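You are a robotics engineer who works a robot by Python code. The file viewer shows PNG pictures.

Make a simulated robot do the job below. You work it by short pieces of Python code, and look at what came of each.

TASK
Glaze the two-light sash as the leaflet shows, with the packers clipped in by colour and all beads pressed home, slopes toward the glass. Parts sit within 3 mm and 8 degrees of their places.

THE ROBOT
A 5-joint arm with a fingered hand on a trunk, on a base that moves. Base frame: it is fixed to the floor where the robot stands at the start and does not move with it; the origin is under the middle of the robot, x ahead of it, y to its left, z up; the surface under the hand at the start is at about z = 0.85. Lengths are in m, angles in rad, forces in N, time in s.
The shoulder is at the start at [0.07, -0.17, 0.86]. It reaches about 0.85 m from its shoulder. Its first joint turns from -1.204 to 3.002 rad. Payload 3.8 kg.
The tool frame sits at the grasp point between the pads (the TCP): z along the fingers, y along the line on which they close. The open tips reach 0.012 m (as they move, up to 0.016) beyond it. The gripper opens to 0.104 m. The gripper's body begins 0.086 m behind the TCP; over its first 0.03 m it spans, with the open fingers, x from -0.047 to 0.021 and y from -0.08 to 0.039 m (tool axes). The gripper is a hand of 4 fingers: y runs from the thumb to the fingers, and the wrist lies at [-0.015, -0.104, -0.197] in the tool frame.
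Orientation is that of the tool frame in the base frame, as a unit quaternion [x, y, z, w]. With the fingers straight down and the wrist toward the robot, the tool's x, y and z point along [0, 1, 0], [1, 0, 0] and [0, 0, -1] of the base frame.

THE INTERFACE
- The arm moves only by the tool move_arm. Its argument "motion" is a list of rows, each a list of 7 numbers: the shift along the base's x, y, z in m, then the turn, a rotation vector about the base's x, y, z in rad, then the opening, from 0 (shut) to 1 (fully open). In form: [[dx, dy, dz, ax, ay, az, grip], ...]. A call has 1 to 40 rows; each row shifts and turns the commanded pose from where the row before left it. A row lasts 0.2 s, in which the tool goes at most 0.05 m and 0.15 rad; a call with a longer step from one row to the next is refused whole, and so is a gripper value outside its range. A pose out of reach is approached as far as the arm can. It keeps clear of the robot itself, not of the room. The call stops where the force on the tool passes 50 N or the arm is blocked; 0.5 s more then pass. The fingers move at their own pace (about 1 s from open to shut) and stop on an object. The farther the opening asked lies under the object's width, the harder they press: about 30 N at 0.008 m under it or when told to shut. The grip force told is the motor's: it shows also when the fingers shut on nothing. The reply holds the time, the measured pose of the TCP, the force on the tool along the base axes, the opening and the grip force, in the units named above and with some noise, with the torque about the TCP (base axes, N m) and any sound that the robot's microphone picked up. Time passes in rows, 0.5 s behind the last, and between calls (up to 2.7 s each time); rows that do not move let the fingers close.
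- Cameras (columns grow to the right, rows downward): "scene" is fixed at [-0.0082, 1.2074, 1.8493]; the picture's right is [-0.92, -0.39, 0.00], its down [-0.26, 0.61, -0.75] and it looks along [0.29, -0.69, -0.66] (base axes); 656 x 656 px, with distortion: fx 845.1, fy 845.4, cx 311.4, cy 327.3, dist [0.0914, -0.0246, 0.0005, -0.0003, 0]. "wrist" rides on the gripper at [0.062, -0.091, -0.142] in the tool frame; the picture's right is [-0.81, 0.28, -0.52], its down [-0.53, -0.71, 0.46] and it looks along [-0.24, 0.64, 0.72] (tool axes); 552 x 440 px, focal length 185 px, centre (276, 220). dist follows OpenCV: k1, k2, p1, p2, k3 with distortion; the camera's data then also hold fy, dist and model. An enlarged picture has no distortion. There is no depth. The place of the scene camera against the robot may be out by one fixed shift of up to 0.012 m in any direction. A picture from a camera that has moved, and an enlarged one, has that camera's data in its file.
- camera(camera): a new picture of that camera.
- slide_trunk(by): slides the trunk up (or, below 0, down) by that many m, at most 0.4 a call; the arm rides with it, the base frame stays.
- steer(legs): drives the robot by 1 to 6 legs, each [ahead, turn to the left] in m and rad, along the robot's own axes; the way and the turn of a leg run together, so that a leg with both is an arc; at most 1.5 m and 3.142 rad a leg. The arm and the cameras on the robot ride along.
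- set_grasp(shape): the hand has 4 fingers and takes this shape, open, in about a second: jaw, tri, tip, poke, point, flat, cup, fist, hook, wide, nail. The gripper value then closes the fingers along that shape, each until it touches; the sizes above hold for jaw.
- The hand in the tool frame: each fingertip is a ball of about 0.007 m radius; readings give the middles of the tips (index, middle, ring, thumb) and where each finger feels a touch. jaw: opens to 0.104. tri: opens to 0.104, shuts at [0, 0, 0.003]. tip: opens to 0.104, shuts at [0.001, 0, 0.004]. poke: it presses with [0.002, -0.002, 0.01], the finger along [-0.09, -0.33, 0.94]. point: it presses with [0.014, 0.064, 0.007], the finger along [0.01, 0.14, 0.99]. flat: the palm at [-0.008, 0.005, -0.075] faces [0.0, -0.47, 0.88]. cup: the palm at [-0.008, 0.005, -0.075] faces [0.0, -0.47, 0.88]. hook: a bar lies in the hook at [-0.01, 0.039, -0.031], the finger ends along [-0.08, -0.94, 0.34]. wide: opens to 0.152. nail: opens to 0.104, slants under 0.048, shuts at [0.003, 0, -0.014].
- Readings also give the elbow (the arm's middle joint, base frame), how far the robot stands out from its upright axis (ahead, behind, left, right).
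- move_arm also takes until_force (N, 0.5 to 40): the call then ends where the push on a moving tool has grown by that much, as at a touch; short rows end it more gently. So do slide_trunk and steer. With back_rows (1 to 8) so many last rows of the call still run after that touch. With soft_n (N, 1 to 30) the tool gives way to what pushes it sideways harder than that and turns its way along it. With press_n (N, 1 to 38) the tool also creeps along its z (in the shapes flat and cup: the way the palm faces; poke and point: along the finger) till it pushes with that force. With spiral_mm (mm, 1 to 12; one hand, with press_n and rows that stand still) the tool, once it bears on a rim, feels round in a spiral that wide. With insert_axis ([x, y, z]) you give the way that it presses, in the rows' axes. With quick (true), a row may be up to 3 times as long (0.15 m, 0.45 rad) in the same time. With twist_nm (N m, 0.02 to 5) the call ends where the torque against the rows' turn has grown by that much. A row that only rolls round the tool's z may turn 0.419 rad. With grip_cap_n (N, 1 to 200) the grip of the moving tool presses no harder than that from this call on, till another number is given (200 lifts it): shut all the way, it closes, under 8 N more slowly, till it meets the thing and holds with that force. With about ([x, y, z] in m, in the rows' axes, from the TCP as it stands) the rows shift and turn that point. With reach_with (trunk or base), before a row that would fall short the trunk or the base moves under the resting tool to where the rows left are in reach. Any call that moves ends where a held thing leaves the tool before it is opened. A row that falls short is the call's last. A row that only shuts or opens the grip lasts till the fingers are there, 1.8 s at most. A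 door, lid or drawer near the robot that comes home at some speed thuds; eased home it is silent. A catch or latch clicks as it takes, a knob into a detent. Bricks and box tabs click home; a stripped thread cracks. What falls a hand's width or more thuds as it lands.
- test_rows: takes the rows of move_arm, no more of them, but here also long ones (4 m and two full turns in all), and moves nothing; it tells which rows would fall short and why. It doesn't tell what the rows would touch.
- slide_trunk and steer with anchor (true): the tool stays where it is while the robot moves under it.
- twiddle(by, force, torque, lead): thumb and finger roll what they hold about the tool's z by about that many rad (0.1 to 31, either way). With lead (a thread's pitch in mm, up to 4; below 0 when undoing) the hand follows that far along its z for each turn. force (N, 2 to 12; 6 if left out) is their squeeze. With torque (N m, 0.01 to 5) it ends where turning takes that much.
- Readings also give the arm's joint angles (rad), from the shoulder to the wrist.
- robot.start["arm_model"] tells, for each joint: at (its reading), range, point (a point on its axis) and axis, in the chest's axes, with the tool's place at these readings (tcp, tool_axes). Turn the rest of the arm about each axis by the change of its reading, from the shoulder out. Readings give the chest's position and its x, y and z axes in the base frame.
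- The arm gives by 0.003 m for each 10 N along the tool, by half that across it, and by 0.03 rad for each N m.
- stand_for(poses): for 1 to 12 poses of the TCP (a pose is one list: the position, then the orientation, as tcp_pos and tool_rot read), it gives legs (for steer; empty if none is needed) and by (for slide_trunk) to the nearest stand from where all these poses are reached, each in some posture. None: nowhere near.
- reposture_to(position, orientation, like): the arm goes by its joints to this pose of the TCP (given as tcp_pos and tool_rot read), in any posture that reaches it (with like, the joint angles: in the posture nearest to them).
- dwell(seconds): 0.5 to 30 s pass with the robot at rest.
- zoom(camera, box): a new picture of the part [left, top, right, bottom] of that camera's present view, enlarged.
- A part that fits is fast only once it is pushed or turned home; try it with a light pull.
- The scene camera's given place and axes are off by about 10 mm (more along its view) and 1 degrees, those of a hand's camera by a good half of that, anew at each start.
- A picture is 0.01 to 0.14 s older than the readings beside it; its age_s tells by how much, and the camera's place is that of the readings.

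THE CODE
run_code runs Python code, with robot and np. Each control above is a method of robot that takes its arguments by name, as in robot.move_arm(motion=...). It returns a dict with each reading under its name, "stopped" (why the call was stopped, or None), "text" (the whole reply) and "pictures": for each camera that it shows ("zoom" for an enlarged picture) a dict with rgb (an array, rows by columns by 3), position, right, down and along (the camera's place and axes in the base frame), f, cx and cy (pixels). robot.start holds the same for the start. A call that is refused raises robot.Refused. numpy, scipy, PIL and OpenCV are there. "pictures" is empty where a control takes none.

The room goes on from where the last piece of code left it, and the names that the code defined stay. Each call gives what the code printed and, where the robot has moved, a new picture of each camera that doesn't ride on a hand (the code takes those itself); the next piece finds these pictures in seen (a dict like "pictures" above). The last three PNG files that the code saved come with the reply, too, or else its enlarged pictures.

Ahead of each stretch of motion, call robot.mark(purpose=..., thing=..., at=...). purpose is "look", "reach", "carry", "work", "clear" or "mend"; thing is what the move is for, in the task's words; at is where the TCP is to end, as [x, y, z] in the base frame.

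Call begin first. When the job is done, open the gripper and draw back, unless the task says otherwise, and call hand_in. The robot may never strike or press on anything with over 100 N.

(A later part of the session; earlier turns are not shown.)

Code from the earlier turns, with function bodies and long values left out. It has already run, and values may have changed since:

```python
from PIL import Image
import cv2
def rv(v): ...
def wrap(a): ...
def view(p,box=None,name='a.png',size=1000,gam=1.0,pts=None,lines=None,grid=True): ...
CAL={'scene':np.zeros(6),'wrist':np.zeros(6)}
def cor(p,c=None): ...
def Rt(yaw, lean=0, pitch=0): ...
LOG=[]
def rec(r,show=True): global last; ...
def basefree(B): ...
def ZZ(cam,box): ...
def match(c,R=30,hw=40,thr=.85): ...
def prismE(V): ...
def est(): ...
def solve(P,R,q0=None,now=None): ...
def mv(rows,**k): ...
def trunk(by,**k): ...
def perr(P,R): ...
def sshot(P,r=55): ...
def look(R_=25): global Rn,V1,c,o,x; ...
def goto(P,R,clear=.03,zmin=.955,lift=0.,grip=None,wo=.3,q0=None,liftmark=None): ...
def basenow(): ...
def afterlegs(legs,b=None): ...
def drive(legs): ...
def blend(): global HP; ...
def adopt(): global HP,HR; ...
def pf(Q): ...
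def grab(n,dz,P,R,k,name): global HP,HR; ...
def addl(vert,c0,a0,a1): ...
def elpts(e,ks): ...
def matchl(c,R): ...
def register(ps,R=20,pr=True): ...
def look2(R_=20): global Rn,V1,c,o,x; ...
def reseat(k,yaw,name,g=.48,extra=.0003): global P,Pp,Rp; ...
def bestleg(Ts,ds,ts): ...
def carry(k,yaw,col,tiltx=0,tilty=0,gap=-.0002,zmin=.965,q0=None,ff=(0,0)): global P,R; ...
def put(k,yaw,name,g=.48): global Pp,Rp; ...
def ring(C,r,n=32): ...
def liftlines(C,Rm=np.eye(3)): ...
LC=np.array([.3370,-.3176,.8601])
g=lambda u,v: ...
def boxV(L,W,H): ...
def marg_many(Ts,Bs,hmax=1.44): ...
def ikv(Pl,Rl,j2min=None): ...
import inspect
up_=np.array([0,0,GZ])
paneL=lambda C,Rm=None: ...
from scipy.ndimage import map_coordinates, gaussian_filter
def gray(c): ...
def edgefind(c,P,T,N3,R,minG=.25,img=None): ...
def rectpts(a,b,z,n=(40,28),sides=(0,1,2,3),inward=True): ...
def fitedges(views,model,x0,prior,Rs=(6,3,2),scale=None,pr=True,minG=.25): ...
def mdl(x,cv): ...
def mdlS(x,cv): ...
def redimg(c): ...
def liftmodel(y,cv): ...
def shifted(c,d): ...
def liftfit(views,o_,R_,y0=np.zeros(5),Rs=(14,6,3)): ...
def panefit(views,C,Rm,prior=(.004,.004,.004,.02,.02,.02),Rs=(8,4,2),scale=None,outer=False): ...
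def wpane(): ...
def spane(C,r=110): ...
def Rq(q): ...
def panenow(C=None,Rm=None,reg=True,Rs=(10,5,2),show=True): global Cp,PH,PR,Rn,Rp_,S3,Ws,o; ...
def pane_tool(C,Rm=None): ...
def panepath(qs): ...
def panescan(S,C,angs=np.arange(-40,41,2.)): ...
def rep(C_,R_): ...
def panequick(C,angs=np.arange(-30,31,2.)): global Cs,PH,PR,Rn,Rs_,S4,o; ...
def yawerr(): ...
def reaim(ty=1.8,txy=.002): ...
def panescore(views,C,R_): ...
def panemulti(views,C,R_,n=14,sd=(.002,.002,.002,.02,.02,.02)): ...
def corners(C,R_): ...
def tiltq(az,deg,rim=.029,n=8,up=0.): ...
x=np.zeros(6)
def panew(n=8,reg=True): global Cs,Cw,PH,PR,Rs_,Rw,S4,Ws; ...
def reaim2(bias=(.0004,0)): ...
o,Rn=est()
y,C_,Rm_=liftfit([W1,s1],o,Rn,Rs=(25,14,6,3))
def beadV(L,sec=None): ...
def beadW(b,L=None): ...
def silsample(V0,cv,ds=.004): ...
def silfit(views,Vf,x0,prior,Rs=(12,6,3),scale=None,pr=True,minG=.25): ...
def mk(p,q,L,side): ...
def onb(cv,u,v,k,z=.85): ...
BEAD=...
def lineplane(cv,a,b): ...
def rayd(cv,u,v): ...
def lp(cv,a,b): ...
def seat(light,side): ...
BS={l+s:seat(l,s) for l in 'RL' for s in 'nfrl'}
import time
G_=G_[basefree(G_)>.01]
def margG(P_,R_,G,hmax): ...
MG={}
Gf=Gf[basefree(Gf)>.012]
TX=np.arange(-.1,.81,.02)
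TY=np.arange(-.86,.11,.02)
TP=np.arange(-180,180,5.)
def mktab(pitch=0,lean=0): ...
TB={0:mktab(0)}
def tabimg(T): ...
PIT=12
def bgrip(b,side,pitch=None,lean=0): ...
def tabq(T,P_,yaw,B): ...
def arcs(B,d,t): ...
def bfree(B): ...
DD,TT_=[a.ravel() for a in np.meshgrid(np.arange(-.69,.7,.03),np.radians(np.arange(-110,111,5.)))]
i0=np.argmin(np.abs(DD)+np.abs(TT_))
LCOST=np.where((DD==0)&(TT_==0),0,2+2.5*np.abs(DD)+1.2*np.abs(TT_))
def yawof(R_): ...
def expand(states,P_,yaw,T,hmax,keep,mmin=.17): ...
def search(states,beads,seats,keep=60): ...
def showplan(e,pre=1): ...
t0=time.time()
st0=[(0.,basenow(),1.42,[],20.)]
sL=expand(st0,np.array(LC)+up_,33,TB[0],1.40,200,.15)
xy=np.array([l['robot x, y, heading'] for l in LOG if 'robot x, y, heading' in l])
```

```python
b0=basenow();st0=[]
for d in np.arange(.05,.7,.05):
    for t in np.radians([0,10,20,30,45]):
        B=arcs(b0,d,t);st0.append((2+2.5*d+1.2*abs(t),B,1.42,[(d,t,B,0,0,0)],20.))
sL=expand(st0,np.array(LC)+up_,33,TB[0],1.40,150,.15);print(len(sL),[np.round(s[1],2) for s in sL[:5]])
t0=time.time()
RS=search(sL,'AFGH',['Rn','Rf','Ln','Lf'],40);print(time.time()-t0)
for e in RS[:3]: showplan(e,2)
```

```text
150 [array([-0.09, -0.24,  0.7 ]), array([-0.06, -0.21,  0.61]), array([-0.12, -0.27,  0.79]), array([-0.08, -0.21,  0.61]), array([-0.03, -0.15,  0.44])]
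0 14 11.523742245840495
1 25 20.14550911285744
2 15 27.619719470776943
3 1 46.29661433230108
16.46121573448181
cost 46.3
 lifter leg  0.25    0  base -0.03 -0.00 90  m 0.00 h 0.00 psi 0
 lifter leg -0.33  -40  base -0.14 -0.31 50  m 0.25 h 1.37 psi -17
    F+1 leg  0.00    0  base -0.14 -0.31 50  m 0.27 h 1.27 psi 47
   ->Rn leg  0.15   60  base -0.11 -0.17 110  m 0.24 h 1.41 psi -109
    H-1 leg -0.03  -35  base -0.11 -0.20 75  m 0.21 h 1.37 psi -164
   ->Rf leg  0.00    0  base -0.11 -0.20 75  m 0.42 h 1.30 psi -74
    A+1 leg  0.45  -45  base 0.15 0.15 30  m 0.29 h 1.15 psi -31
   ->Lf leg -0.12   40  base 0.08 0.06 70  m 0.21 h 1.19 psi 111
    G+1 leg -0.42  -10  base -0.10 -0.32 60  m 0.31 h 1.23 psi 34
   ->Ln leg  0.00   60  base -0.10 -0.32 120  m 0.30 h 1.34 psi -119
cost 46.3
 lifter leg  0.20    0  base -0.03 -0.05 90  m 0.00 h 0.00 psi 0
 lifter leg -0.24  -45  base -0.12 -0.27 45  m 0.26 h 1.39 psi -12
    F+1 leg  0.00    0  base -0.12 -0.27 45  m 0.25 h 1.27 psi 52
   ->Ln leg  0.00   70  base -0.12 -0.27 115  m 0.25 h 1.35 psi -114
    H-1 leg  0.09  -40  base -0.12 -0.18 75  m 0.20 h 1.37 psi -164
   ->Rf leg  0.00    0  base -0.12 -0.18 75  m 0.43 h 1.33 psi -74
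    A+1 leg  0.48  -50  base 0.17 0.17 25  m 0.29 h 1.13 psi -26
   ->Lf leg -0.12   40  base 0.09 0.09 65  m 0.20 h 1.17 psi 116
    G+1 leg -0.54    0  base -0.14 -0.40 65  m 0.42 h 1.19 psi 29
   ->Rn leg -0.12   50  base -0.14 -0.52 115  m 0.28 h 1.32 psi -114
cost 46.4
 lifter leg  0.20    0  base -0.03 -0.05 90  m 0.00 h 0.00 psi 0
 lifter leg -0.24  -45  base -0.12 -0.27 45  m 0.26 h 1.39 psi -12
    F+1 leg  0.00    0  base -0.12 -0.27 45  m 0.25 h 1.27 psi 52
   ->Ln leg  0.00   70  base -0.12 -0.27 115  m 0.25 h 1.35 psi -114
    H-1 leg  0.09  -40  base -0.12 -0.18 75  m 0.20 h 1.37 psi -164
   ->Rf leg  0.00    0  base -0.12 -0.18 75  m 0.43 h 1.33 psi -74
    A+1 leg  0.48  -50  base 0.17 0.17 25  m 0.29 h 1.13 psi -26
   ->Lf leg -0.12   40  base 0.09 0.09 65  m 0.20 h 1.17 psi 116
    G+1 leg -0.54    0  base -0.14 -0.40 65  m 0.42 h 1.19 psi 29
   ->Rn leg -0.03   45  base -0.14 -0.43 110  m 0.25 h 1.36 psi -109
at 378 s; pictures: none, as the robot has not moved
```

```python
from scipy.ndimage import minimum_filter
TB[6]=mktab(6);TB[18]=mktab(18)
def robust(T,others=()):
    M=minimum_filter(T[0],size=3,mode='nearest')
    for O_ in others: M=np.minimum(M,O_[0]+.03)
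    gx,gy,gp=np.gradient(T[1]);M=np.minimum(M,.45-.2*np.hypot(gx,gy)/.02-40*np.abs(gp)/5)
    M[:,:,(TP<-120)|(TP>85)|((TP>-65)&(TP<-35))]=-1;return M,T[1],T[2]
TR=robust(TB[PIT],[TB[6],TB[18]]);TR0=robust(TB[0])
GG=np.array([[x_,y_,np.radians(t_)] for x_ in np.arange(-.25,.26,.04) for y_ in np.arange(-.45,.72,.04) for t_ in np.arange(-50,121,7.5)]);GG=GG[bfree(GG)>.015]
def arcto(B,P):
    dx,dy=P[...,0]-B[...,0],P[...,1]-B[...,1];r=np.hypot(dx,dy);a=wrap(np.arctan2(dy,dx)-B[...,2]);bk=np.abs(a)>np.pi/2;a=np.where(bk,wrap(a+np.pi),a);return np.where(bk,-1,1)*r/np.sinc(a/np.pi),2*a
def expand(states,P_,yaw,T,hmax,keep,mmin=.14):
    T=TR if T is TB[PIT] else T
    B0=np.array([s[1] for s in states]);c0=np.array([s[0] for s in states]);h0=np.array([s[2] for s in states]);ps0=np.array([s[4] for s in states])
    B=arcs(B0[:,None],DD[None],TT_[None]).reshape(-1,3);I=np.repeat(np.arange(len(B0)),len(DD));J=np.tile(np.arange(len(DD)),len(B0))
    m_,h_,ps=tabq(T,P_,yaw,B);u=(m_>mmin)&(h_<hmax)&(h_>1.12);B,I,J,m_,h_,ps=[a[u] for a in (B,I,J,m_,h_,ps)]
    LG=np.c_[DD[J],TT_[J],0*J,0*J];lc=LCOST[J]
    m2,h2,p2=tabq(T,P_,yaw,GG);u=np.where((m2>mmin)&(h2<hmax)&(h2>1.12))[0];u=u[np.argsort(-m2[u])][:400:2]
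    if len(u):
        I2=np.repeat(np.arange(len(B0)),len(u));K=np.tile(u,len(B0));d,t=arcto(B0[I2],GG[K]);La=np.c_[d,t,0*d,GG[K,2]-B0[I2,2]-t]
        d,t=arcto(GG[K],B0[I2]);Lb=np.c_[0*d,GG[K,2]+t-B0[I2,2],-d,-t]
        for L_ in (La,Lb):
            B=np.vstack([B,GG[K]]);I=np.r_[I,I2];m_=np.r_[m_,m2[K]];h_=np.r_[h_,h2[K]];ps=np.r_[ps,p2[K]];LG=np.vstack([LG,L_]);lc=np.r_[lc,4+2.5*(np.abs(L_[:,0])+np.abs(L_[:,2]))+1.2*(np.abs(L_[:,1])+np.abs(L_[:,3]))]
    if not len(B): return []
    f_=bfree(B);Bm=arcs(B0[I],LG[:,0],LG[:,1])
    for w in (.25,.5,.75,1): f_=np.minimum(f_,np.minimum(bfree(arcs(B0[I],LG[:,0]*w,LG[:,1]*w)),bfree(arcs(Bm,LG[:,2]*w,LG[:,3]*w)))+.012)
    cost=c0[I]+lc+15*np.clip(.25-m_,0,None)+7*np.abs(h_-h0[I])+1.0*(ps<-40)+np.abs(ps-ps0[I])/90;cost[f_<.012]=1e9
    out=[];seen=set()
    for i in np.argsort(cost):
        if cost[i]>1e8 or len(out)>=keep: break
        key=(round(B[i,0]/.05),round(B[i,1]/.05),round(B[i,2]/.14))
        if key in seen: continue
        seen.add(key);out.append((cost[i],B[i],h_[i],states[I[i]][3]+[(LG[i],0,B[i],m_[i],h_[i],ps[i])],ps[i]))
    return out
def showplan(e,pre=1):
    s,t=e;print('cost %.1f'%s[0]);names=['lifter']*pre+[w for b,sd,st in t for w in ('%s%+d'%(b,sd),'->'+st)]
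    for n,(L_,_,B,m_,h_,ps) in zip(names,s[3]): print('%7s legs %5.2f %4.0f | %5.2f %4.0f  base %.3f %.3f %.1f  m %.2f h %.2f psi %.0f'%(n,L_[0],np.degrees(L_[1]),L_[2],np.degrees(L_[3]),B[0],B[1],np.degrees(B[2]),m_,h_,ps))
t0=time.time();sL=expand([(0.,basenow(),1.42,[],20.)],np.array(LC)+up_,33,TR0,1.40,100,.12);print(len(sL))
RS=search(sL,'AFGH',['Rn','Rf','Ln','Lf'],40);print(time.time()-t0)
for e in RS[:1]: showplan(e)
RL=search([(e[0][0],e[0][1],e[0][2],e[0][3],e[0][4]) for e in RS],'BCDE',['Rr','Rl','Lr','Ll'],40)
e=RL[0];pre=[r_ for r_ in RS if r_[0][3][-1] is e[0][3][8]][0];showplan((e[0],pre[1]+e[1]))
```

```text
100
0 14 16.015491004083184
1 33 25.232861829676775
2 16 37.263098382112744
3 1 55.358992547860055
20.780113220214844
cost 55.4
 lifter legs  0.28   -7 |  0.00  -88  base -0.010 0.030 -5.0  m 0.19 h 1.31 psi 38
    A+1 legs  0.18   35 |  0.00    0  base 0.163 0.068 30.0  m 0.14 h 1.20 psi -31
   ->Rn legs -0.50    8 | -0.00   55  base -0.250 -0.210 92.5  m 0.28 h 1.41 psi -92
    F+1 legs -0.33    0 |  0.00    0  base -0.236 -0.540 92.5  m 0.16 h 1.37 psi 5
   ->Ln legs  0.63   -5 |  0.00    0  base -0.236 0.090 87.5  m 0.24 h 1.39 psi -87
    G-1 legs  0.42  -75 |  0.00    0  base 0.015 0.389 12.5  m 0.24 h 1.38 psi -98
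   ->Rf legs  0.00    0 |  0.00    0  base 0.015 0.389 12.5  m 0.20 h 1.26 psi -12
    H-1 legs  0.18    0 |  0.00    0  base 0.191 0.428 12.5  m 0.26 h 1.38 psi -101
   ->Lf legs -0.39   60 |  0.00    0  base -0.083 0.177 72.5  m 0.31 h 1.38 psi -72
0 15 65.89039970065228
1 36 75.58642811723041
2 16 85.16890155671545
3 1 95.87362889357334
cost 95.9
 lifter legs  0.28   -7 |  0.00  -88  base -0.010 0.030 -5.0  m 0.19 h 1.31 psi 38
    A+1 legs  0.18   35 |  0.00    0  base 0.163 0.068 30.0  m 0.14 h 1.20 psi -31
   ->Rn legs -0.50    8 | -0.00   55  base -0.250 -0.210 92.5  m 0.28 h 1.41 psi -92
    F+1 legs -0.18  -10 |  0.00    0  base -0.258 -0.390 82.5  m 0.19 h 1.38 psi 15
   ->Ln legs  0.42   10 |  0.00    0  base -0.240 0.029 92.5  m 0.26 h 1.41 psi -92
    H-1 legs  0.57  -75 |  0.00    0  base 0.065 0.464 17.5  m 0.24 h 1.38 psi -106
   ->Rf legs -0.03  -15 |  0.00    0  base 0.035 0.459 2.5  m 0.25 h 1.22 psi -2
    G-1 legs  0.00    0 |  0.00    0  base 0.035 0.459 2.5  m 0.30 h 1.37 psi -88
   ->Lf legs  0.00   78 | -0.35    5  base -0.010 0.110 85.0  m 0.25 h 1.39 psi -84
    D+1 legs  0.09  -60 |  0.00    0  base 0.039 0.180 25.0  m 0.28 h 1.38 psi -101
   ->Lr legs -0.15   40 |  0.00    0  base -0.065 0.076 65.0  m 0.23 h 1.38 psi 26
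    E-1 legs  0.03  -40 |  0.00    0  base -0.044 0.097 25.0  m 0.24 h 1.38 psi -97
   ->Rl legs  0.06   20 |  0.00    0  base 0.005 0.132 45.0  m 0.19 h 1.31 psi 46
    B-1 legs  0.21  -20 |  0.00    0  base 0.176 0.251 25.0  m 0.18 h 1.26 psi -35
   ->Ll legs -0.36   60 |  0.00    0  base -0.021 -0.030 85.0  m 0.20 h 1.26 psi 6
    C+1 legs  0.06  -50 |  0.00    0  base 0.008 0.020 35.0  m 0.17 h 1.24 psi -34
   ->Rr legs  0.00    0 |  0.00    0  base 0.008 0.020 35.0  m 0.18 h 1.30 psi 56
at 378 s; pictures: none, as the robot has not moved
```

```python
TRS=(TR[0].copy(),TR[1],TR[2]);TRS[0][:,:,(TP<-25)|(TP>65)]=-1
def bfree(B): return np.minimum(basefree(np.c_[B[:,:2],np.degrees(B[:,2])]),np.minimum(np.minimum(B[:,0]+.27,.72-B[:,1]),B[:,1]+.36))
GG=GG[bfree(GG)>.015]
def search(states,beads,seats,keep=60):
    layer={(frozenset(),frozenset()):[(s,[]) for s in states]}
    for n in range(len(beads)):
        new={}
        for (ub,us),lst in layer.items():
            sts=[(s[0],s[1],s[2],s[3]+[('tag',t)],s[4]) for s,t in lst]
            for bk in beads:
                if bk in ub: continue
                for sd in (1,-1):
                    P_,R_=bgrip(BEAD[bk],sd);s1_=expand(sts,P_,yawof(R_),TR,1.385,keep)
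                    if not s1_: continue
                    for st in seats:
                        if st in us: continue
                        P_,R_=bgrip(BS[st],sd)
                        for s in expand(s1_,P_,yawof(R_),TRS,1.42,keep,.16):
                            t=s[3][-3][1];new.setdefault((ub|{bk},us|{st}),[]).append(((s[0],s[1],s[2],s[3][:-3]+s[3][-2:],s[4]),t+[(bk,sd,st)]))
        layer={}
        for k,v in new.items():
            v.sort(key=lambda e:e[0][0]);seen=set();w=[]
            for e in v:
                key=(round(e[0][1][0]/.05),round(e[0][1][1]/.05),round(e[0][1][2]/.14))
                if key not in seen: seen.add(key);w.append(e)
            layer[k]=w[:keep]
    return list(layer.values())[0] if layer else []
sL=expand([(0.,basenow(),1.42,[],20.)],np.array(LC)+up_,33,TR0,1.40,100,.12)
RS=search(sL,'AFGH',['Rn','Rf','Ln','Lf'],60)
showplan(RS[0])
RL=search([e[0] for e in RS],'BCDE',['Rr','Rl','Lr','Ll'],60)
e=RL[0];pre=[r_ for r_ in RS if r_[0][3][-1] is e[0][3][8]][0];PLAN=(e[0],pre[1]+e[1]);showplan(PLAN)
```

```text
cost 70.9
 lifter legs  0.28   -7 |  0.00  -88  base -0.010 0.030 -5.0  m 0.19 h 1.31 psi 38
    A+1 legs  0.18   35 |  0.00    0  base 0.163 0.068 30.0  m 0.14 h 1.20 psi -31
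   ->Rn legs -0.72 -142 | -0.00  122  base -0.250 0.430 10.0  m 0.27 h 1.25 psi -9
    F-1 legs  0.24  -10 |  0.00    0  base -0.011 0.451 0.0  m 0.26 h 1.38 psi -83
   ->Rf legs  0.00   10 |  0.00    0  base -0.011 0.451 10.0  m 0.26 h 1.25 psi -9
    H-1 legs  0.24  -10 |  0.00    0  base 0.228 0.472 0.0  m 0.21 h 1.32 psi -89
   ->Lf legs -0.39  -64 | -0.00   89  base -0.090 0.670 25.0  m 0.20 h 1.32 psi -24
    G+1 legs  0.00   59 | -1.01   -7  base -0.250 -0.330 77.5  m 0.20 h 1.34 psi 17
   ->Ln legs  0.97   25 |  0.00  -92  base -0.250 0.630 10.0  m 0.27 h 1.24 psi -9
cost 117.2
 lifter legs  0.28   -7 |  0.00  -88  base -0.010 0.030 -5.0  m 0.19 h 1.31 psi 38
    A+1 legs  0.18   35 |  0.00    0  base 0.163 0.068 30.0  m 0.14 h 1.20 psi -31
   ->Rn legs -0.72 -142 | -0.00  122  base -0.250 0.430 10.0  m 0.27 h 1.25 psi -9
    F-1 legs  0.24  -10 |  0.00    0  base -0.011 0.451 0.0  m 0.26 h 1.38 psi -83
   ->Rf legs  0.00   10 |  0.00    0  base -0.011 0.451 10.0  m 0.26 h 1.25 psi -9
    H-1 legs  0.24  -10 |  0.00    0  base 0.228 0.472 0.0  m 0.21 h 1.32 psi -89
   ->Lf legs -0.39  -64 | -0.00   89  base -0.090 0.670 25.0  m 0.20 h 1.32 psi -24
    G+1 legs  0.00   59 | -1.01   -7  base -0.250 -0.330 77.5  m 0.20 h 1.34 psi 17
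   ->Ln legs  0.97   25 |  0.00  -92  base -0.250 0.630 10.0  m 0.27 h 1.24 psi -9
    B-1 legs -0.00 -100 |  0.63  107  base 0.190 0.310 17.5  m 0.18 h 1.21 psi -27
   ->Ll legs -0.33   65 |  0.00    0  base -0.011 0.071 82.5  m 0.19 h 1.35 psi 8
    E-1 legs  0.00  -60 |  0.00    0  base -0.011 0.071 22.5  m 0.26 h 1.37 psi -94
   ->Rl legs -0.03   40 |  0.00    0  base -0.033 0.051 62.5  m 0.22 h 1.37 psi 28
    D+1 legs -0.06  -20 |  0.00    0  base -0.069 0.003 42.5  m 0.21 h 1.38 psi -119
   ->Rr legs  0.00    0 |  0.00    0  base -0.069 0.003 42.5  m 0.21 h 1.32 psi 48
    C+1 legs  0.15  -10 |  0.00    0  base 0.050 0.095 32.5  m 0.18 h 1.28 psi -31
   ->Lr legs -0.15   35 |  0.00    0  base -0.045 -0.019 67.5  m 0.20 h 1.30 psi 23
at 378 s; pictures: none, as the robot has not moved
```

```python
TRS=(TR[0].copy(),TR[1],TR[2]);TRS[0][:,:,((TP<-25)&(TP>-70))|(TP>65)|(TP<-110)]=-1
def search(states,beads,seats,keep=60,first=None):
    layer={(frozenset(),frozenset()):[(s,[]) for s in states]}
    for n in range(len(beads)):
        new={}
        for (ub,us),lst in layer.items():
            sts=[(s[0],s[1],s[2],s[3]+[('tag',t)],s[4]) for s,t in lst]
            for bk in beads:
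                if bk in ub or (n==0 and first and bk not in first): continue
                for sd in (1,-1):
                    P_,R_=bgrip(BEAD[bk],sd);s1_=expand(sts,P_,yawof(R_),TR,1.385,keep)
                    if not s1_: continue
                    for st in seats:
                        if st in us: continue
                        P_,R_=bgrip(BS[st],sd)
                        for s in expand(s1_,P_,yawof(R_),TRS,1.42,keep,.16):
                            t=s[3][-3][1];new.setdefault((ub|{bk},us|{st}),[]).append(((s[0],s[1],s[2],s[3][:-3]+s[3][-2:],s[4]),t+[(bk,sd,st)]))
        layer={}
        for k,v in new.items():
            v.sort(key=lambda e:e[0][0]);seen=set();w=[]
            for e in v:
                key=(round(e[0][1][0]/.05),round(e[0][1][1]/.05),round(e[0][1][2]/.14))
                if key not in seen: seen.add(key);w.append(e)
            layer[k]=w[:keep]
    return list(layer.values())[0] if layer else []
sL=expand([(0.,basenow(),1.42,[],20.)],np.array(LC)+up_,33,TR0,1.40,200,.10)
RS=search(sL,'AFGH',['Rn','Rf','Ln','Lf'],80,first='FGH')
showplan(RS[0])
RL=search([e[0] for e in RS],'BCDE',['Rr','Rl','Lr','Ll'],60)
e=RL[0];pre=[r_ for r_ in RS if r_[0][3][-1] is e[0][3][8]][0];PLAN=(e[0],pre[1]+e[1]);showplan(PLAN)
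```

```text
Traceback (most recent call last):
  File "code165", line 28, in <module>
    showplan(RS[0])
             ~~^^^
IndexError: list index out of range
at 378 s; pictures: none, as the robot has not moved
```

```python
Mp=np.minimum(minimum_filter(TB[PIT][0],size=3,mode='nearest')+.07,TB[PIT][0]);gx,gy,gp=np.gradient(TB[PIT][1]);Mp=np.minimum(Mp,.55-.2*np.hypot(gx,gy)/.02-30*np.abs(gp)/5);Mp[:,:,(TP<-120)|(TP>85)]=-1
TR=(Mp,TB[PIT][1],TB[PIT][2])
for k_ in 'AB':
    P_,R_=bgrip(BEAD[k_],1 if k_=='A' else -1);m_,h_,ps=tabq(TR,P_,yawof(R_),GG);i=np.argsort(-m_)[:6];print(k_,[(np.round(GG[j]*[1,1,57.3],2).tolist(),round(m_[j],2),round(h_[j],2)) for j in i])
RS=search(sL,'AFGH',['Rn','Rf','Ln','Lf'],80,first='FGH')
showplan(RS[0])
RL=search([e[0] for e in RS],'BCDE',['Rr','Rl','Lr','Ll'],60)
e=RL[0];pre=[r_ for r_ in RS if r_[0][3][-1] is e[0][3][8]][0];PLAN=(e[0],pre[1]+e[1]);showplan(PLAN)
```

```text
A [([0.15, 0.07, 32.5], np.float64(0.22), np.float64(1.2)), ([0.19, 0.07, 17.5], np.float64(0.21), np.float64(1.14)), ([0.15, 0.03, 32.5], np.float64(0.21), np.float64(1.21)), ([0.19, 0.03, 17.5], np.float64(0.19), np.float64(1.15)), ([0.15, 0.07, 25.0], np.float64(0.19), np.float64(1.15)), ([0.11, -0.01, 47.5], np.float64(0.19), np.float64(1.26))]
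B [([0.19, 0.31, 17.5], np.float64(0.27), np.float64(1.21)), ([0.19, 0.35, 17.5], np.float64(0.26), np.float64(1.2)), ([0.15, 0.31, 25.0], np.float64(0.25), np.float64(1.22)), ([0.23, 0.31, 2.5], np.float64(0.25), np.float64(1.14)), ([0.15, 0.27, 32.5], np.float64(0.25), np.float64(1.29)), ([0.15, 0.31, 32.5], np.float64(0.25), np.float64(1.28))]
cost 55.1
 lifter legs  0.49    5 |  0.00  -78  base -0.050 0.230 17.5  m 0.14 h 1.39 psi 16
    F-1 legs  0.00    0 |  0.00    0  base -0.050 0.230 17.5  m 0.34 h 1.37 psi -100
   ->Lf legs -0.12   55 |  0.00    0  base -0.132 0.148 72.5  m 0.26 h 1.40 psi -72
    H-1 legs  0.24  -45 |  0.00    0  base 0.019 0.328 27.5  m 0.28 h 1.38 psi -116
   ->Rf legs  0.00   60 | -0.46   -3  base -0.010 -0.130 85.0  m 0.26 h 1.38 psi -84
    A+1 legs  0.33  -60 |  0.00    0  base 0.171 0.128 25.0  m 0.16 h 1.16 psi -26
   ->Ln legs -0.44  -14 | -0.00   81  base -0.250 -0.010 92.5  m 0.25 h 1.40 psi -92
    G+1 legs -0.06  -20 |  0.00    0  base -0.258 -0.069 72.5  m 0.23 h 1.38 psi 22
   ->Rn legs  0.00    0 |  0.00    0  base -0.258 -0.069 72.5  m 0.18 h 1.34 psi -72
cost 86.7
 lifter legs  0.49    5 |  0.00  -78  base -0.050 0.230 17.5  m 0.14 h 1.39 psi 16
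    F-1 legs  0.00    0 |  0.00    0  base -0.050 0.230 17.5  m 0.34 h 1.37 psi -100
   ->Lf legs -0.12   55 |  0.00    0  base -0.132 0.148 72.5  m 0.26 h 1.40 psi -72
    H-1 legs  0.24  -45 |  0.00    0  base 0.019 0.328 27.5  m 0.28 h 1.38 psi -116
   ->Rf legs  0.00   60 | -0.46   -3  base -0.010 -0.130 85.0  m 0.26 h 1.38 psi -84
    A+1 legs  0.33  -60 |  0.00    0  base 0.171 0.128 25.0  m 0.16 h 1.16 psi -26
   ->Ln legs -0.44  -14 | -0.00   81  base -0.250 -0.010 92.5  m 0.25 h 1.40 psi -92
    G+1 legs -0.06  -20 |  0.00    0  base -0.258 -0.069 72.5  m 0.23 h 1.38 psi 22
   ->Rn legs  0.00    0 |  0.00    0  base -0.258 -0.069 72.5  m 0.18 h 1.34 psi -72
    B-1 legs -0.00  -25 |  0.53  -15  base 0.150 0.270 32.5  m 0.25 h 1.29 psi -42
   ->Ll legs -0.33   50 |  0.00    0  base -0.022 0.000 82.5  m 0.19 h 1.27 psi 8
    E+1 legs -0.33   -5 |  0.00    0  base -0.079 -0.324 77.5  m 0.15 h 1.31 psi 31
   ->Rr legs  0.00    0 |  0.00    0  base -0.079 -0.324 77.5  m 0.21 h 1.31 psi 13
    D-1 legs  0.00    0 |  0.00    0  base -0.079 -0.324 77.5  m 0.23 h 1.32 psi 26
   ->Rl legs  0.18    0 |  0.00    0  base -0.040 -0.149 77.5  m 0.20 h 1.30 psi 13
    C+1 legs  0.15  -40 |  0.00    0  base 0.039 -0.025 37.5  m 0.25 h 1.28 psi -36
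   ->Lr legs -0.18   45 |  0.00    0  base -0.049 -0.177 82.5  m 0.20 h 1.28 psi 8
at 378 s; pictures: none, as the robot has not moved
```

```python
LHt=Rn.T@(C_-o);LRt=Rn.T@Rm_;print(LHt,LRt[:,2])
def lifter_tool(yaw):
    R_=Rt(yaw);ax=R_@LRt[:,2];w=np.cross(ax,[0,0,1]);R_=rv(w/np.linalg.norm(w)*np.arcsin(np.linalg.norm(w)))@R_;return np.array(LC)-R_@LHt,R_
for yw in (20,33,45):
    Bs=[np.array([x_,y_,np.radians(t_)]) for x_ in (-.12,-.09,-.06,-.03) for y_ in (.14,.17,.2,.23,.26) for t_ in (0,5,10,15,20,25)]
    m_,h_,q_=marg_many([lifter_tool(yw),bgrip(BEAD['F'],-1)],Bs,hmax=1.44);sc_=np.minimum(m_[:,0]+.05,m_[:,1]);i=np.argsort(-sc_)[:3]
    for j in i: print(yw,np.round(Bs[j]*[1,1,57.3],2),m_[j],h_[j],np.round(q_[j],2).tolist())
```

```text
[-0.0036 -0.0029  0.0594] [ 0.0625  0.0082 -0.998 ]
20 [-0.12  0.26 10.  ] [0.2342 0.3406] [1.2843 1.291 ] [[-0.92, 1.65, 0.96, 0.76, 1.55], [-0.13, 0.86, 1.72, -1.67, 1.7]]
20 [-0.12  0.26 15.  ] [0.2268 0.3652] [1.3097 1.3487] [[-0.93, 1.53, 0.88, 0.8, 1.5], [-0.24, 0.85, 1.58, -1.51, 1.84]]
20 [-0.12  0.2  20.  ] [0.2265 0.3585] [1.3785 1.3504] [[-0.93, 1.38, 1.03, 0.59, 1.42], [-0.33, 0.83, 1.7, -1.65, 1.96]]
33 [-0.12  0.26 10.  ] [0.2223 0.3406] [1.2457 1.291 ] [[-0.93, 1.71, 0.84, 1.02, 1.43], [-0.13, 0.86, 1.72, -1.67, 1.7]]
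33 [-0.12  0.26 15.  ] [0.2059 0.3652] [1.2708 1.3487] [[-0.95, 1.6, 0.76, 1.05, 1.38], [-0.24, 0.85, 1.58, -1.51, 1.84]]
33 [-0.09  0.26 10.  ] [0.2009 0.3837] [1.2809 1.314 ] [[-0.95, 1.64, 0.89, 0.97, 1.35], [-0.25, 0.86, 1.75, -1.62, 1.79]]
45 [-0.12  0.26 10.  ] [0.2078 0.3406] [1.1995 1.291 ] [[-0.94, 1.78, 0.71, 1.27, 1.32], [-0.13, 0.86, 1.72, -1.67, 1.7]]
45 [-0.12  0.26 15.  ] [0.1825 0.3652] [1.2256 1.3487] [[-0.97, 1.67, 0.64, 1.29, 1.28], [-0.24, 0.85, 1.58, -1.51, 1.84]]
45 [-0.09  0.26 10.  ] [0.1752 0.3837] [1.2448 1.314 ] [[-0.98, 1.71, 0.79, 1.19, 1.24], [-0.25, 0.86, 1.75, -1.62, 1.79]]
at 378 s; pictures: none, as the robot has not moved
```

```python
Pl_,Rl_=lifter_tool(28)
robot.mark(purpose='carry',thing='suction lifter back to its block',at=[float(v) for v in Pl_])
legs=[(.565,0),(-.125,np.radians(-75))];print(afterlegs(legs)*[1,1,57.3])
drive(legs)
look();q,dh=solve(Pl_,Rl_);print(q,dh)
goto(Pl_,Rl_,zmin=1.0,clear=.03)
o,Rn=est();print(o)
trunk(Pl_[2]+.022-o[2]);c=look();perr(Pl_,Rl_)
W1=cor(ZZ('wrist',[205,212,315,300]),CAL['wrist']+x);s1=sshot(o-[0,0,.03])
y,C_,Rm_=liftfit([W1,s1],o,Rn,y0=y.copy(),Rs=(20,10,5,3));print(y*1e3,'cup-home',(C_-LC)*1e3,Rm_[:,2])
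view(c,name='a.png',size=1000,lines=liftlines(C_,Rm_)+[e for b_ in BEAD.values() for e in prismE(beadW(b_))]);view(s1,name='b.png',size=700,lines=liftlines(C_,Rm_))
```

```text
[-0.0992  0.2182 15.2074]
t 384.8 tcp [0.3426, -0.1527, 1.0245] F [0.0, -0.4, 0.1] w 0.0206 ff 29.8 chest 1.4792 {'touch': [[0.0081, 0.0115, 0.0032], [-0.0084, 0.0142, 0.0032], None, [-0.0021, -0.0193, 0.0027]]}
base [-0.0986  0.214  14.6255]
Traceback (most recent call last):
  File "code47", line 20, in look
    V1=ZZ('wrist',[0,40,440,391]);c,x=register(V1,R_);o,Rn=est();return c
                                      ~~~~~~~~^^^^^^^
  File "code82", line 33, in register
    cc=cor(p,c0+x);m=match(cc,R=RR);ml=matchl(cc,RR);d={'p':p}
                     ~~~~~^^^^^^^^^
  File "code36", line 8, in match
    P=fpW(i);d=(P-c['position'])@c['along']
  File "code36", line 4, in fpW
    def fpW(i): a,b=FP[i];return SO+TX[a]*ex_s+TY[b]*ey_s
                                    ~~^^^
IndexError: index 1197 is out of bounds for axis 0 with size 46
at 385 s; pictures: scene, 1225_zoom.png
```

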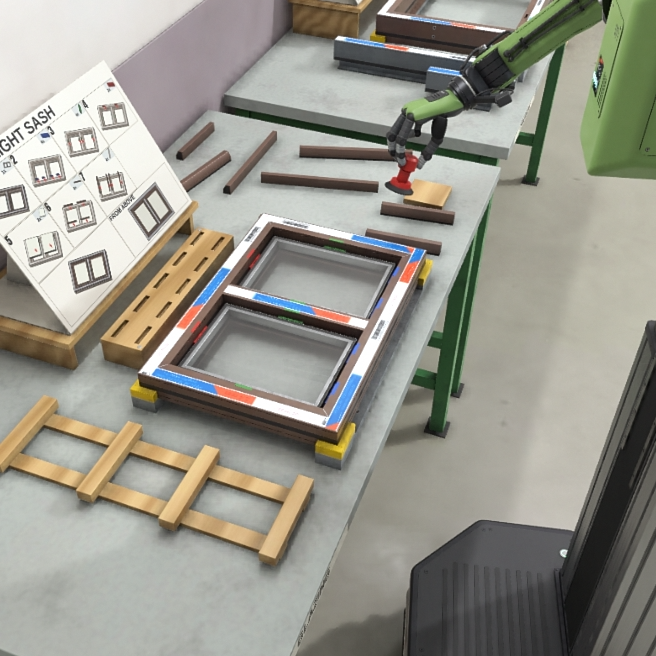

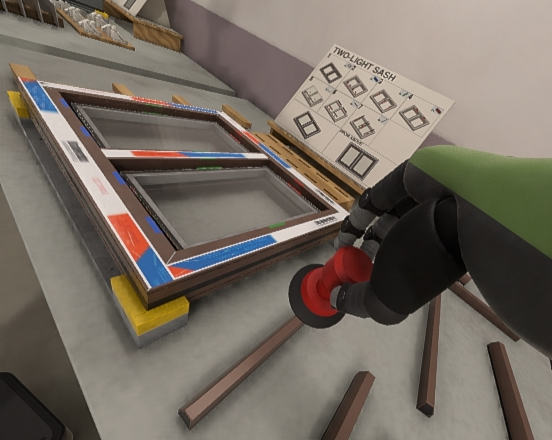

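```python
import linecache,re
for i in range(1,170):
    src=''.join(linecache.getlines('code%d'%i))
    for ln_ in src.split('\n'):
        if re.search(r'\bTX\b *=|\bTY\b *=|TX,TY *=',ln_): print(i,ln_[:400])
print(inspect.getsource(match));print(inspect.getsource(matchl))
# which other old globals did the new code overwrite?
import ast
def stores(src):
    t=ast.parse(src);s=set()
    for n in t.body:
        if isinstance(n,ast.FunctionDef): s.add(n.name)
        else: s|={m.id for m in ast.walk(n) if isinstance(m,ast.Name) and isinstance(m.ctx,ast.Store)}
    return s
new=set()
for i in range(112,170):
    try: new|=stores(''.join(linecache.getlines('code%d'%i)))
    except Exception: pass
import types
def gnames(co):
    s=set(co.co_names)
    for k in co.co_consts:
        if isinstance(k,types.CodeType): s|=gnames(k)
    return s
for n,f in list(globals().items()):
    if isinstance(f,types.FunctionType) and f.__code__.co_filename.startswith('code') and int(f.__code__.co_filename[4:])<112:
        w=gnames(f.__code__)&new-{'o','Rn','c','x','T','Rq'}
        if w: print(n,f.__code__.co_filename,w)
```

```text
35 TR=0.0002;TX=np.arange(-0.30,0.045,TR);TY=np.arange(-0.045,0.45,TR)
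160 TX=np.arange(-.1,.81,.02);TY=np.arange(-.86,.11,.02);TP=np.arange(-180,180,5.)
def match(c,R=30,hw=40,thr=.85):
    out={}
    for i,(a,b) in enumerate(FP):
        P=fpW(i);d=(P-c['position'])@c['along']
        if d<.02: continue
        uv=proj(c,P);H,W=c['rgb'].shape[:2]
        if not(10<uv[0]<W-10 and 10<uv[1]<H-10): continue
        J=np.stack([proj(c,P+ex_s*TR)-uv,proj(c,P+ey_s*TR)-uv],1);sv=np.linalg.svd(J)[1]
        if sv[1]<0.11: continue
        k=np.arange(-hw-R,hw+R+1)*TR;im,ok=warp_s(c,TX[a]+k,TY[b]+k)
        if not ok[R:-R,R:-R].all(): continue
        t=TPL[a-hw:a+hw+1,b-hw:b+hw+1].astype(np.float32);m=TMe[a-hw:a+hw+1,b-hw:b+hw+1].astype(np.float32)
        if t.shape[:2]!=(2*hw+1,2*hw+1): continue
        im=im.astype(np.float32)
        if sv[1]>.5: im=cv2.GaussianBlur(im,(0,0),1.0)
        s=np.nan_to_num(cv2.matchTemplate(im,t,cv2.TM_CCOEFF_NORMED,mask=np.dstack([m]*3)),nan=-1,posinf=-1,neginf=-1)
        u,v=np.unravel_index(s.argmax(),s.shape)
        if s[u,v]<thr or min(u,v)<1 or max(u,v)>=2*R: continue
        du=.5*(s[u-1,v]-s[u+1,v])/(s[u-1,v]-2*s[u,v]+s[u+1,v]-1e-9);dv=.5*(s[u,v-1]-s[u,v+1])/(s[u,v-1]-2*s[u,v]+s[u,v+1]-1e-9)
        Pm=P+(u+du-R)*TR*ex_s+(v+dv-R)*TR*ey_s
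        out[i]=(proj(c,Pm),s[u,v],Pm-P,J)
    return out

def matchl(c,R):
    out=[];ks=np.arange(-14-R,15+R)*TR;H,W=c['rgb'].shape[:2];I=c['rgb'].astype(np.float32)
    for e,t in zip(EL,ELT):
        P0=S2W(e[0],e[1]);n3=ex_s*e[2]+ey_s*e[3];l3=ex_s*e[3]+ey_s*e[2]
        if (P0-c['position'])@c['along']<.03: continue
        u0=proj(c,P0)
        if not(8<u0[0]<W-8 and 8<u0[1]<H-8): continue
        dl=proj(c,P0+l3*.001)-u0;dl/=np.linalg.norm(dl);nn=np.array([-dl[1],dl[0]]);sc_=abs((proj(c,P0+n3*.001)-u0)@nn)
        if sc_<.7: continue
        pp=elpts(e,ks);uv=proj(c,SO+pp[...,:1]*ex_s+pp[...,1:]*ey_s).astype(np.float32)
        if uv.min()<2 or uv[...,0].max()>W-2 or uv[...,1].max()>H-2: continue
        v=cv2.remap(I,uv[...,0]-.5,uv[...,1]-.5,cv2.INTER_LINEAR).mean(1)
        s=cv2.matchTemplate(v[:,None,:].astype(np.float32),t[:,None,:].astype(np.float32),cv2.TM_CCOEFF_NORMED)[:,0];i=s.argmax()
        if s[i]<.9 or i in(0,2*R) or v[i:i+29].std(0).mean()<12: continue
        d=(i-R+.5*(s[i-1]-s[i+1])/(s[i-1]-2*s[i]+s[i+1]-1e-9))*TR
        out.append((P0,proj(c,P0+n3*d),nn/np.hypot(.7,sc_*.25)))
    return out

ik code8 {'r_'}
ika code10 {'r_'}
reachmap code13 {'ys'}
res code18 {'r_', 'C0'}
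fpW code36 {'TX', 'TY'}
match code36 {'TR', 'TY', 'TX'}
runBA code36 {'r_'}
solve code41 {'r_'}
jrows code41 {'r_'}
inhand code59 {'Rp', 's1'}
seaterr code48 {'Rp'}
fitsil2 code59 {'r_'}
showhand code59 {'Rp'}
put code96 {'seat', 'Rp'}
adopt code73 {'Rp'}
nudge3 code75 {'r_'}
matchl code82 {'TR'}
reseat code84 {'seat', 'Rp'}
at 385 s; pictures: none, as the robot has not moved
```

```python
QX,QY,TPICK=TX,TY,TR
def redefine(fn,subs):
    src=inspect.getsource(globals()[fn])
    for a,b in subs: src=re.sub(r'\b%s\b'%a,b,src)
    name='re_'+fn;linecache.cache[name]=(len(src),None,src.splitlines(True),name);exec(compile(src,name,'exec'),globals())
for fn in ('mktab','tabq','expand','search'): redefine(fn,[('TX','QX'),('TY','QY'),('TR','TPICK')])
TR=0.0002;TX=np.arange(-0.30,0.045,TR);TY=np.arange(-0.045,0.45,TR)
look();q,dh=solve(Pl_,Rl_);print(q,dh)
goto(Pl_,Rl_,zmin=1.0,clear=.03)
o,Rn=est();print(o)
trunk(Pl_[2]+.022-o[2]);c=look();perr(Pl_,Rl_)
W1=cor(ZZ('wrist',[205,212,315,300]),CAL['wrist']+x);s1=sshot(o-[0,0,.03])
y,C_,Rm_=liftfit([W1,s1],o,Rn,y0=y.copy(),Rs=(20,10,5,3));print(y*1e3,'cup-home',(C_-LC)*1e3,Rm_[:,2])
view(c,name='a.png',size=1000,lines=liftlines(C_,Rm_)+[e for b_ in BEAD.values() for e in prismE(beadW(b_))]);view(s1,name='b.png',size=700,lines=liftlines(C_,Rm_))
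```

```text
reg pts 10 lines 57 rms 0.16 off mm [-1.1231 -1.0778  0.0269] mrad [-0.0461  0.296   0.3144]
[-0.9482  1.5063  1.0449  0.7186  1.3543] -0.13334106807571205
plan: turn-off 0.3 deg, max tilt 21.2, zmin 1.025, step max 0.03 mean 0.03, side 0.001
t 387.1 tcp [0.3405, -0.3169, 1.0531] F [0.3, -0.5, -0.6] w 0.0206 ff 29.3 chest 1.4792 {'touch': [[0.0083, 0.0128, 0.003], [-0.0104, 0.0139, 0.0024], None, [-0.0033, -0.0177, 0.0029]]}
[ 0.3392 -0.3182  1.0535]
t 388.9 tcp [0.3412, -0.3164, 0.9423] F [-0.1, -0.5, -0.6] w 0.0206 ff 30.6 chest 1.3670 {'touch': [[0.0084, 0.0118, 0.0031], [-0.0099, 0.0136, 0.0036], None, [-0.0034, -0.0172, 0.0026]]}
reg pts 3 lines 1 rms 0.23 off mm [-0.4938  0.2285  0.2111] mrad [0.1758 0.118  0.2378]
err mm [ 1.34   -0.4998 22.3256] deg [ 0.1484 -0.2711  0.1122]
inliers [22, 44, 18, 11] of [42, 67, 43, 53] sd [0.09 0.1  0.09 2.03 1.81]
[ -1.3327  -3.1763   0.0272  15.3361 -60.166 ] cup-home [ 1.8161 -1.7628 23.2432] [ 0.0027 -0.0013  1.    ]
at 389 s; pictures: scene, a.png, b.png
```

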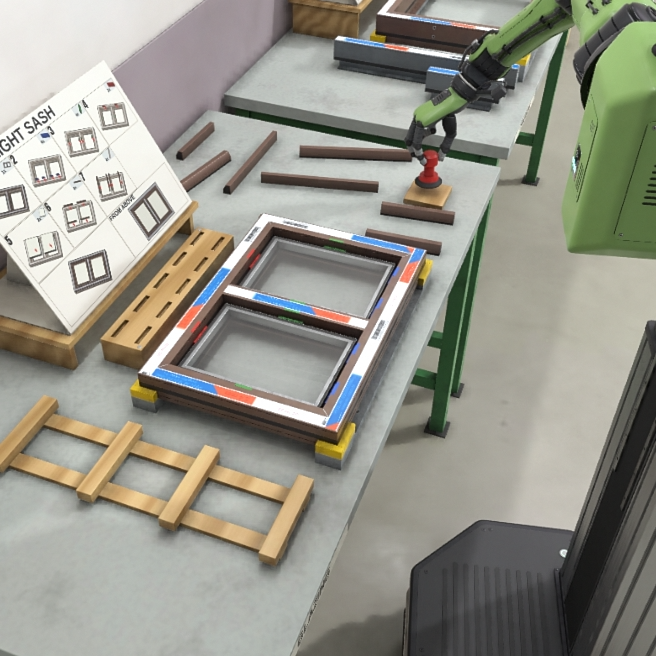

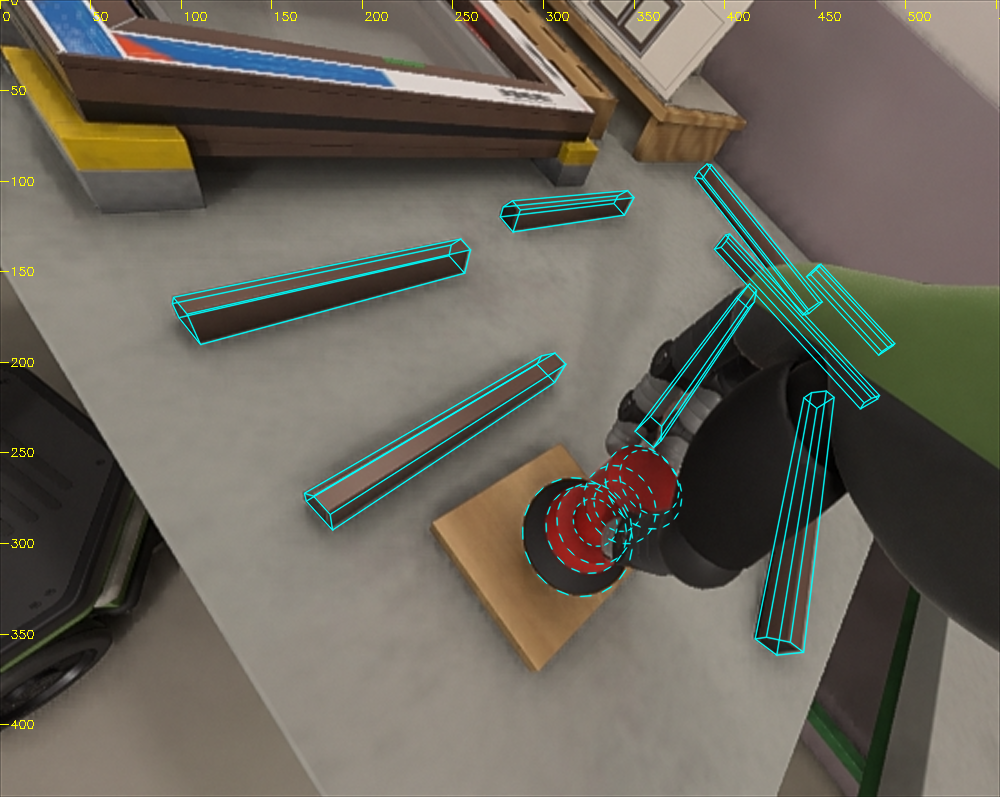

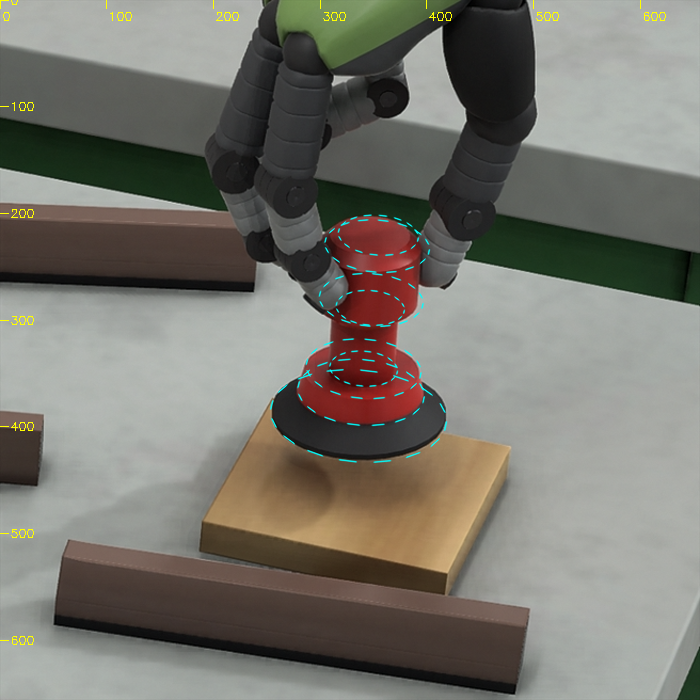

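```python
r=trunk(-.029,until_force=3)
robot.mark(purpose='clear',thing='suction lifter',at=[.34,-.317,.97])
mv([[0,0,0,0,0,0,.5]])
trunk(.055)
s1=sshot(np.array(LC)+[0,0,.03]);view(s1,name='b.png',size=700,lines=liftlines(np.array(LC)))
ALLOW={'A':(1,),'H':(1,),'F':(1,-1),'G':(1,-1),'B':(-1,),'C':(1,),'D':(1,-1),'E':(1,-1)}
redefine('search',[(r'sd in \(1,-1','sd in ALLOW[bk]+(')]) if False else None
src=inspect.getsource(search).replace('for sd in (1,-1):','for sd in ALLOW[bk]:');linecache.cache['re_s2']=(len(src),None,src.splitlines(True),'re_s2');exec(compile(src,'re_s2','exec'),globals())
def replan(shorts,sseats,longs='BCDE',lseats=('Rr','Rl','Lr','Ll'),first=None,ps=0.,keep=70):
    global PLAN
    s0=[(0.,basenow(),last['chest position'][2]-.08,[],ps)]
    if shorts:
        RS=search(s0,shorts,list(sseats),keep,first=first);RL=search([e[0] for e in RS],longs,list(lseats),50)
        e=RL[0];pre=[r_ for r_ in RS if r_[0][3][-1] is e[0][3][2*len(shorts)-1]][0];PLAN=(e[0],pre[1]+e[1])
    else: PLAN=search(s0,longs,list(lseats),keep,first=first)[0]
    showplan(PLAN,0)
replan('AFGH',['Rn','Rf','Ln','Lf'],first='F')
```

```text
t 391.0 tcp [0.3417, -0.3186, 0.9221] F [-1.1, -0.8, 2.7] w 0.0205 ff 29.8 chest 1.3469 {'stopped': 'the force on the tool changed by as much as was asked; the commanded pose is now the measured one', 'touch': [[0.0081, 0.0119, 0.0023], [-0.0101, 0.0139, 0.0034], None, [-0.0033, -0.0193, 0.0036]]}
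t 392.4 tcp [0.3407, -0.3182, 0.9213] F [0.6, 0.4, 0.2] w 0.0523 ff 0.1 chest 1.3471 {'mean force': [-0.35, -0.07, 0.05]}
t 393.7 tcp [0.3409, -0.3183, 0.9772] F [0.3, 0.1, 0.1] w 0.0523 ff 0.1 chest 1.4004 {}
cost 84.7
    F-1 legs  0.12   -5 |  0.00    0  base 0.017 0.240 9.6  m 0.26 h 1.33 psi -92
   ->Lf legs -0.15   65 |  0.00    0  base -0.088 0.144 74.6  m 0.29 h 1.39 psi -74
    H+1 legs -0.48   25 |  0.00    0  base -0.112 -0.331 99.6  m 0.15 h 1.37 psi -8
   ->Ln legs  0.18   10 |  0.00    0  base -0.157 -0.157 109.6  m 0.18 h 1.42 psi -109
    A+1 legs -0.00  -69 |  0.38   -8  base 0.150 0.070 32.5  m 0.22 h 1.20 psi -33
   ->Rn legs -0.62 -135 | -0.00  120  base -0.250 0.350 17.5  m 0.19 h 1.27 psi -17
    G-1 legs  0.21   -5 |  0.00    0  base -0.047 0.404 12.5  m 0.39 h 1.38 psi -98
   ->Rf legs  0.00    0 |  0.00    0  base -0.047 0.404 12.5  m 0.23 h 1.23 psi -12
    C+1 legs -0.00  -67 |  0.32   57  base 0.230 0.270 2.5  m 0.23 h 1.19 psi -1
   ->Lr legs -0.27   40 |  0.00    0  base -0.014 0.169 42.5  m 0.17 h 1.28 psi 48
    B-1 legs  0.21  -15 |  0.00    0  base 0.157 0.289 27.5  m 0.26 h 1.25 psi -37
   ->Ll legs -0.45   65 |  0.00    0  base -0.056 -0.080 92.5  m 0.21 h 1.29 psi -2
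    E+1 legs -0.24  -15 |  0.00    0  base -0.077 -0.319 77.5  m 0.15 h 1.31 psi 31
   ->Rr legs  0.00    0 |  0.00    0  base -0.077 -0.319 77.5  m 0.21 h 1.31 psi 13
    D-1 legs  0.00    0 |  0.00    0  base -0.077 -0.319 77.5  m 0.23 h 1.32 psi 26
   ->Rl legs  0.09   10 |  0.00    0  base -0.065 -0.230 87.5  m 0.21 h 1.32 psi 3
at 394 s; pictures: scene, b.png
```

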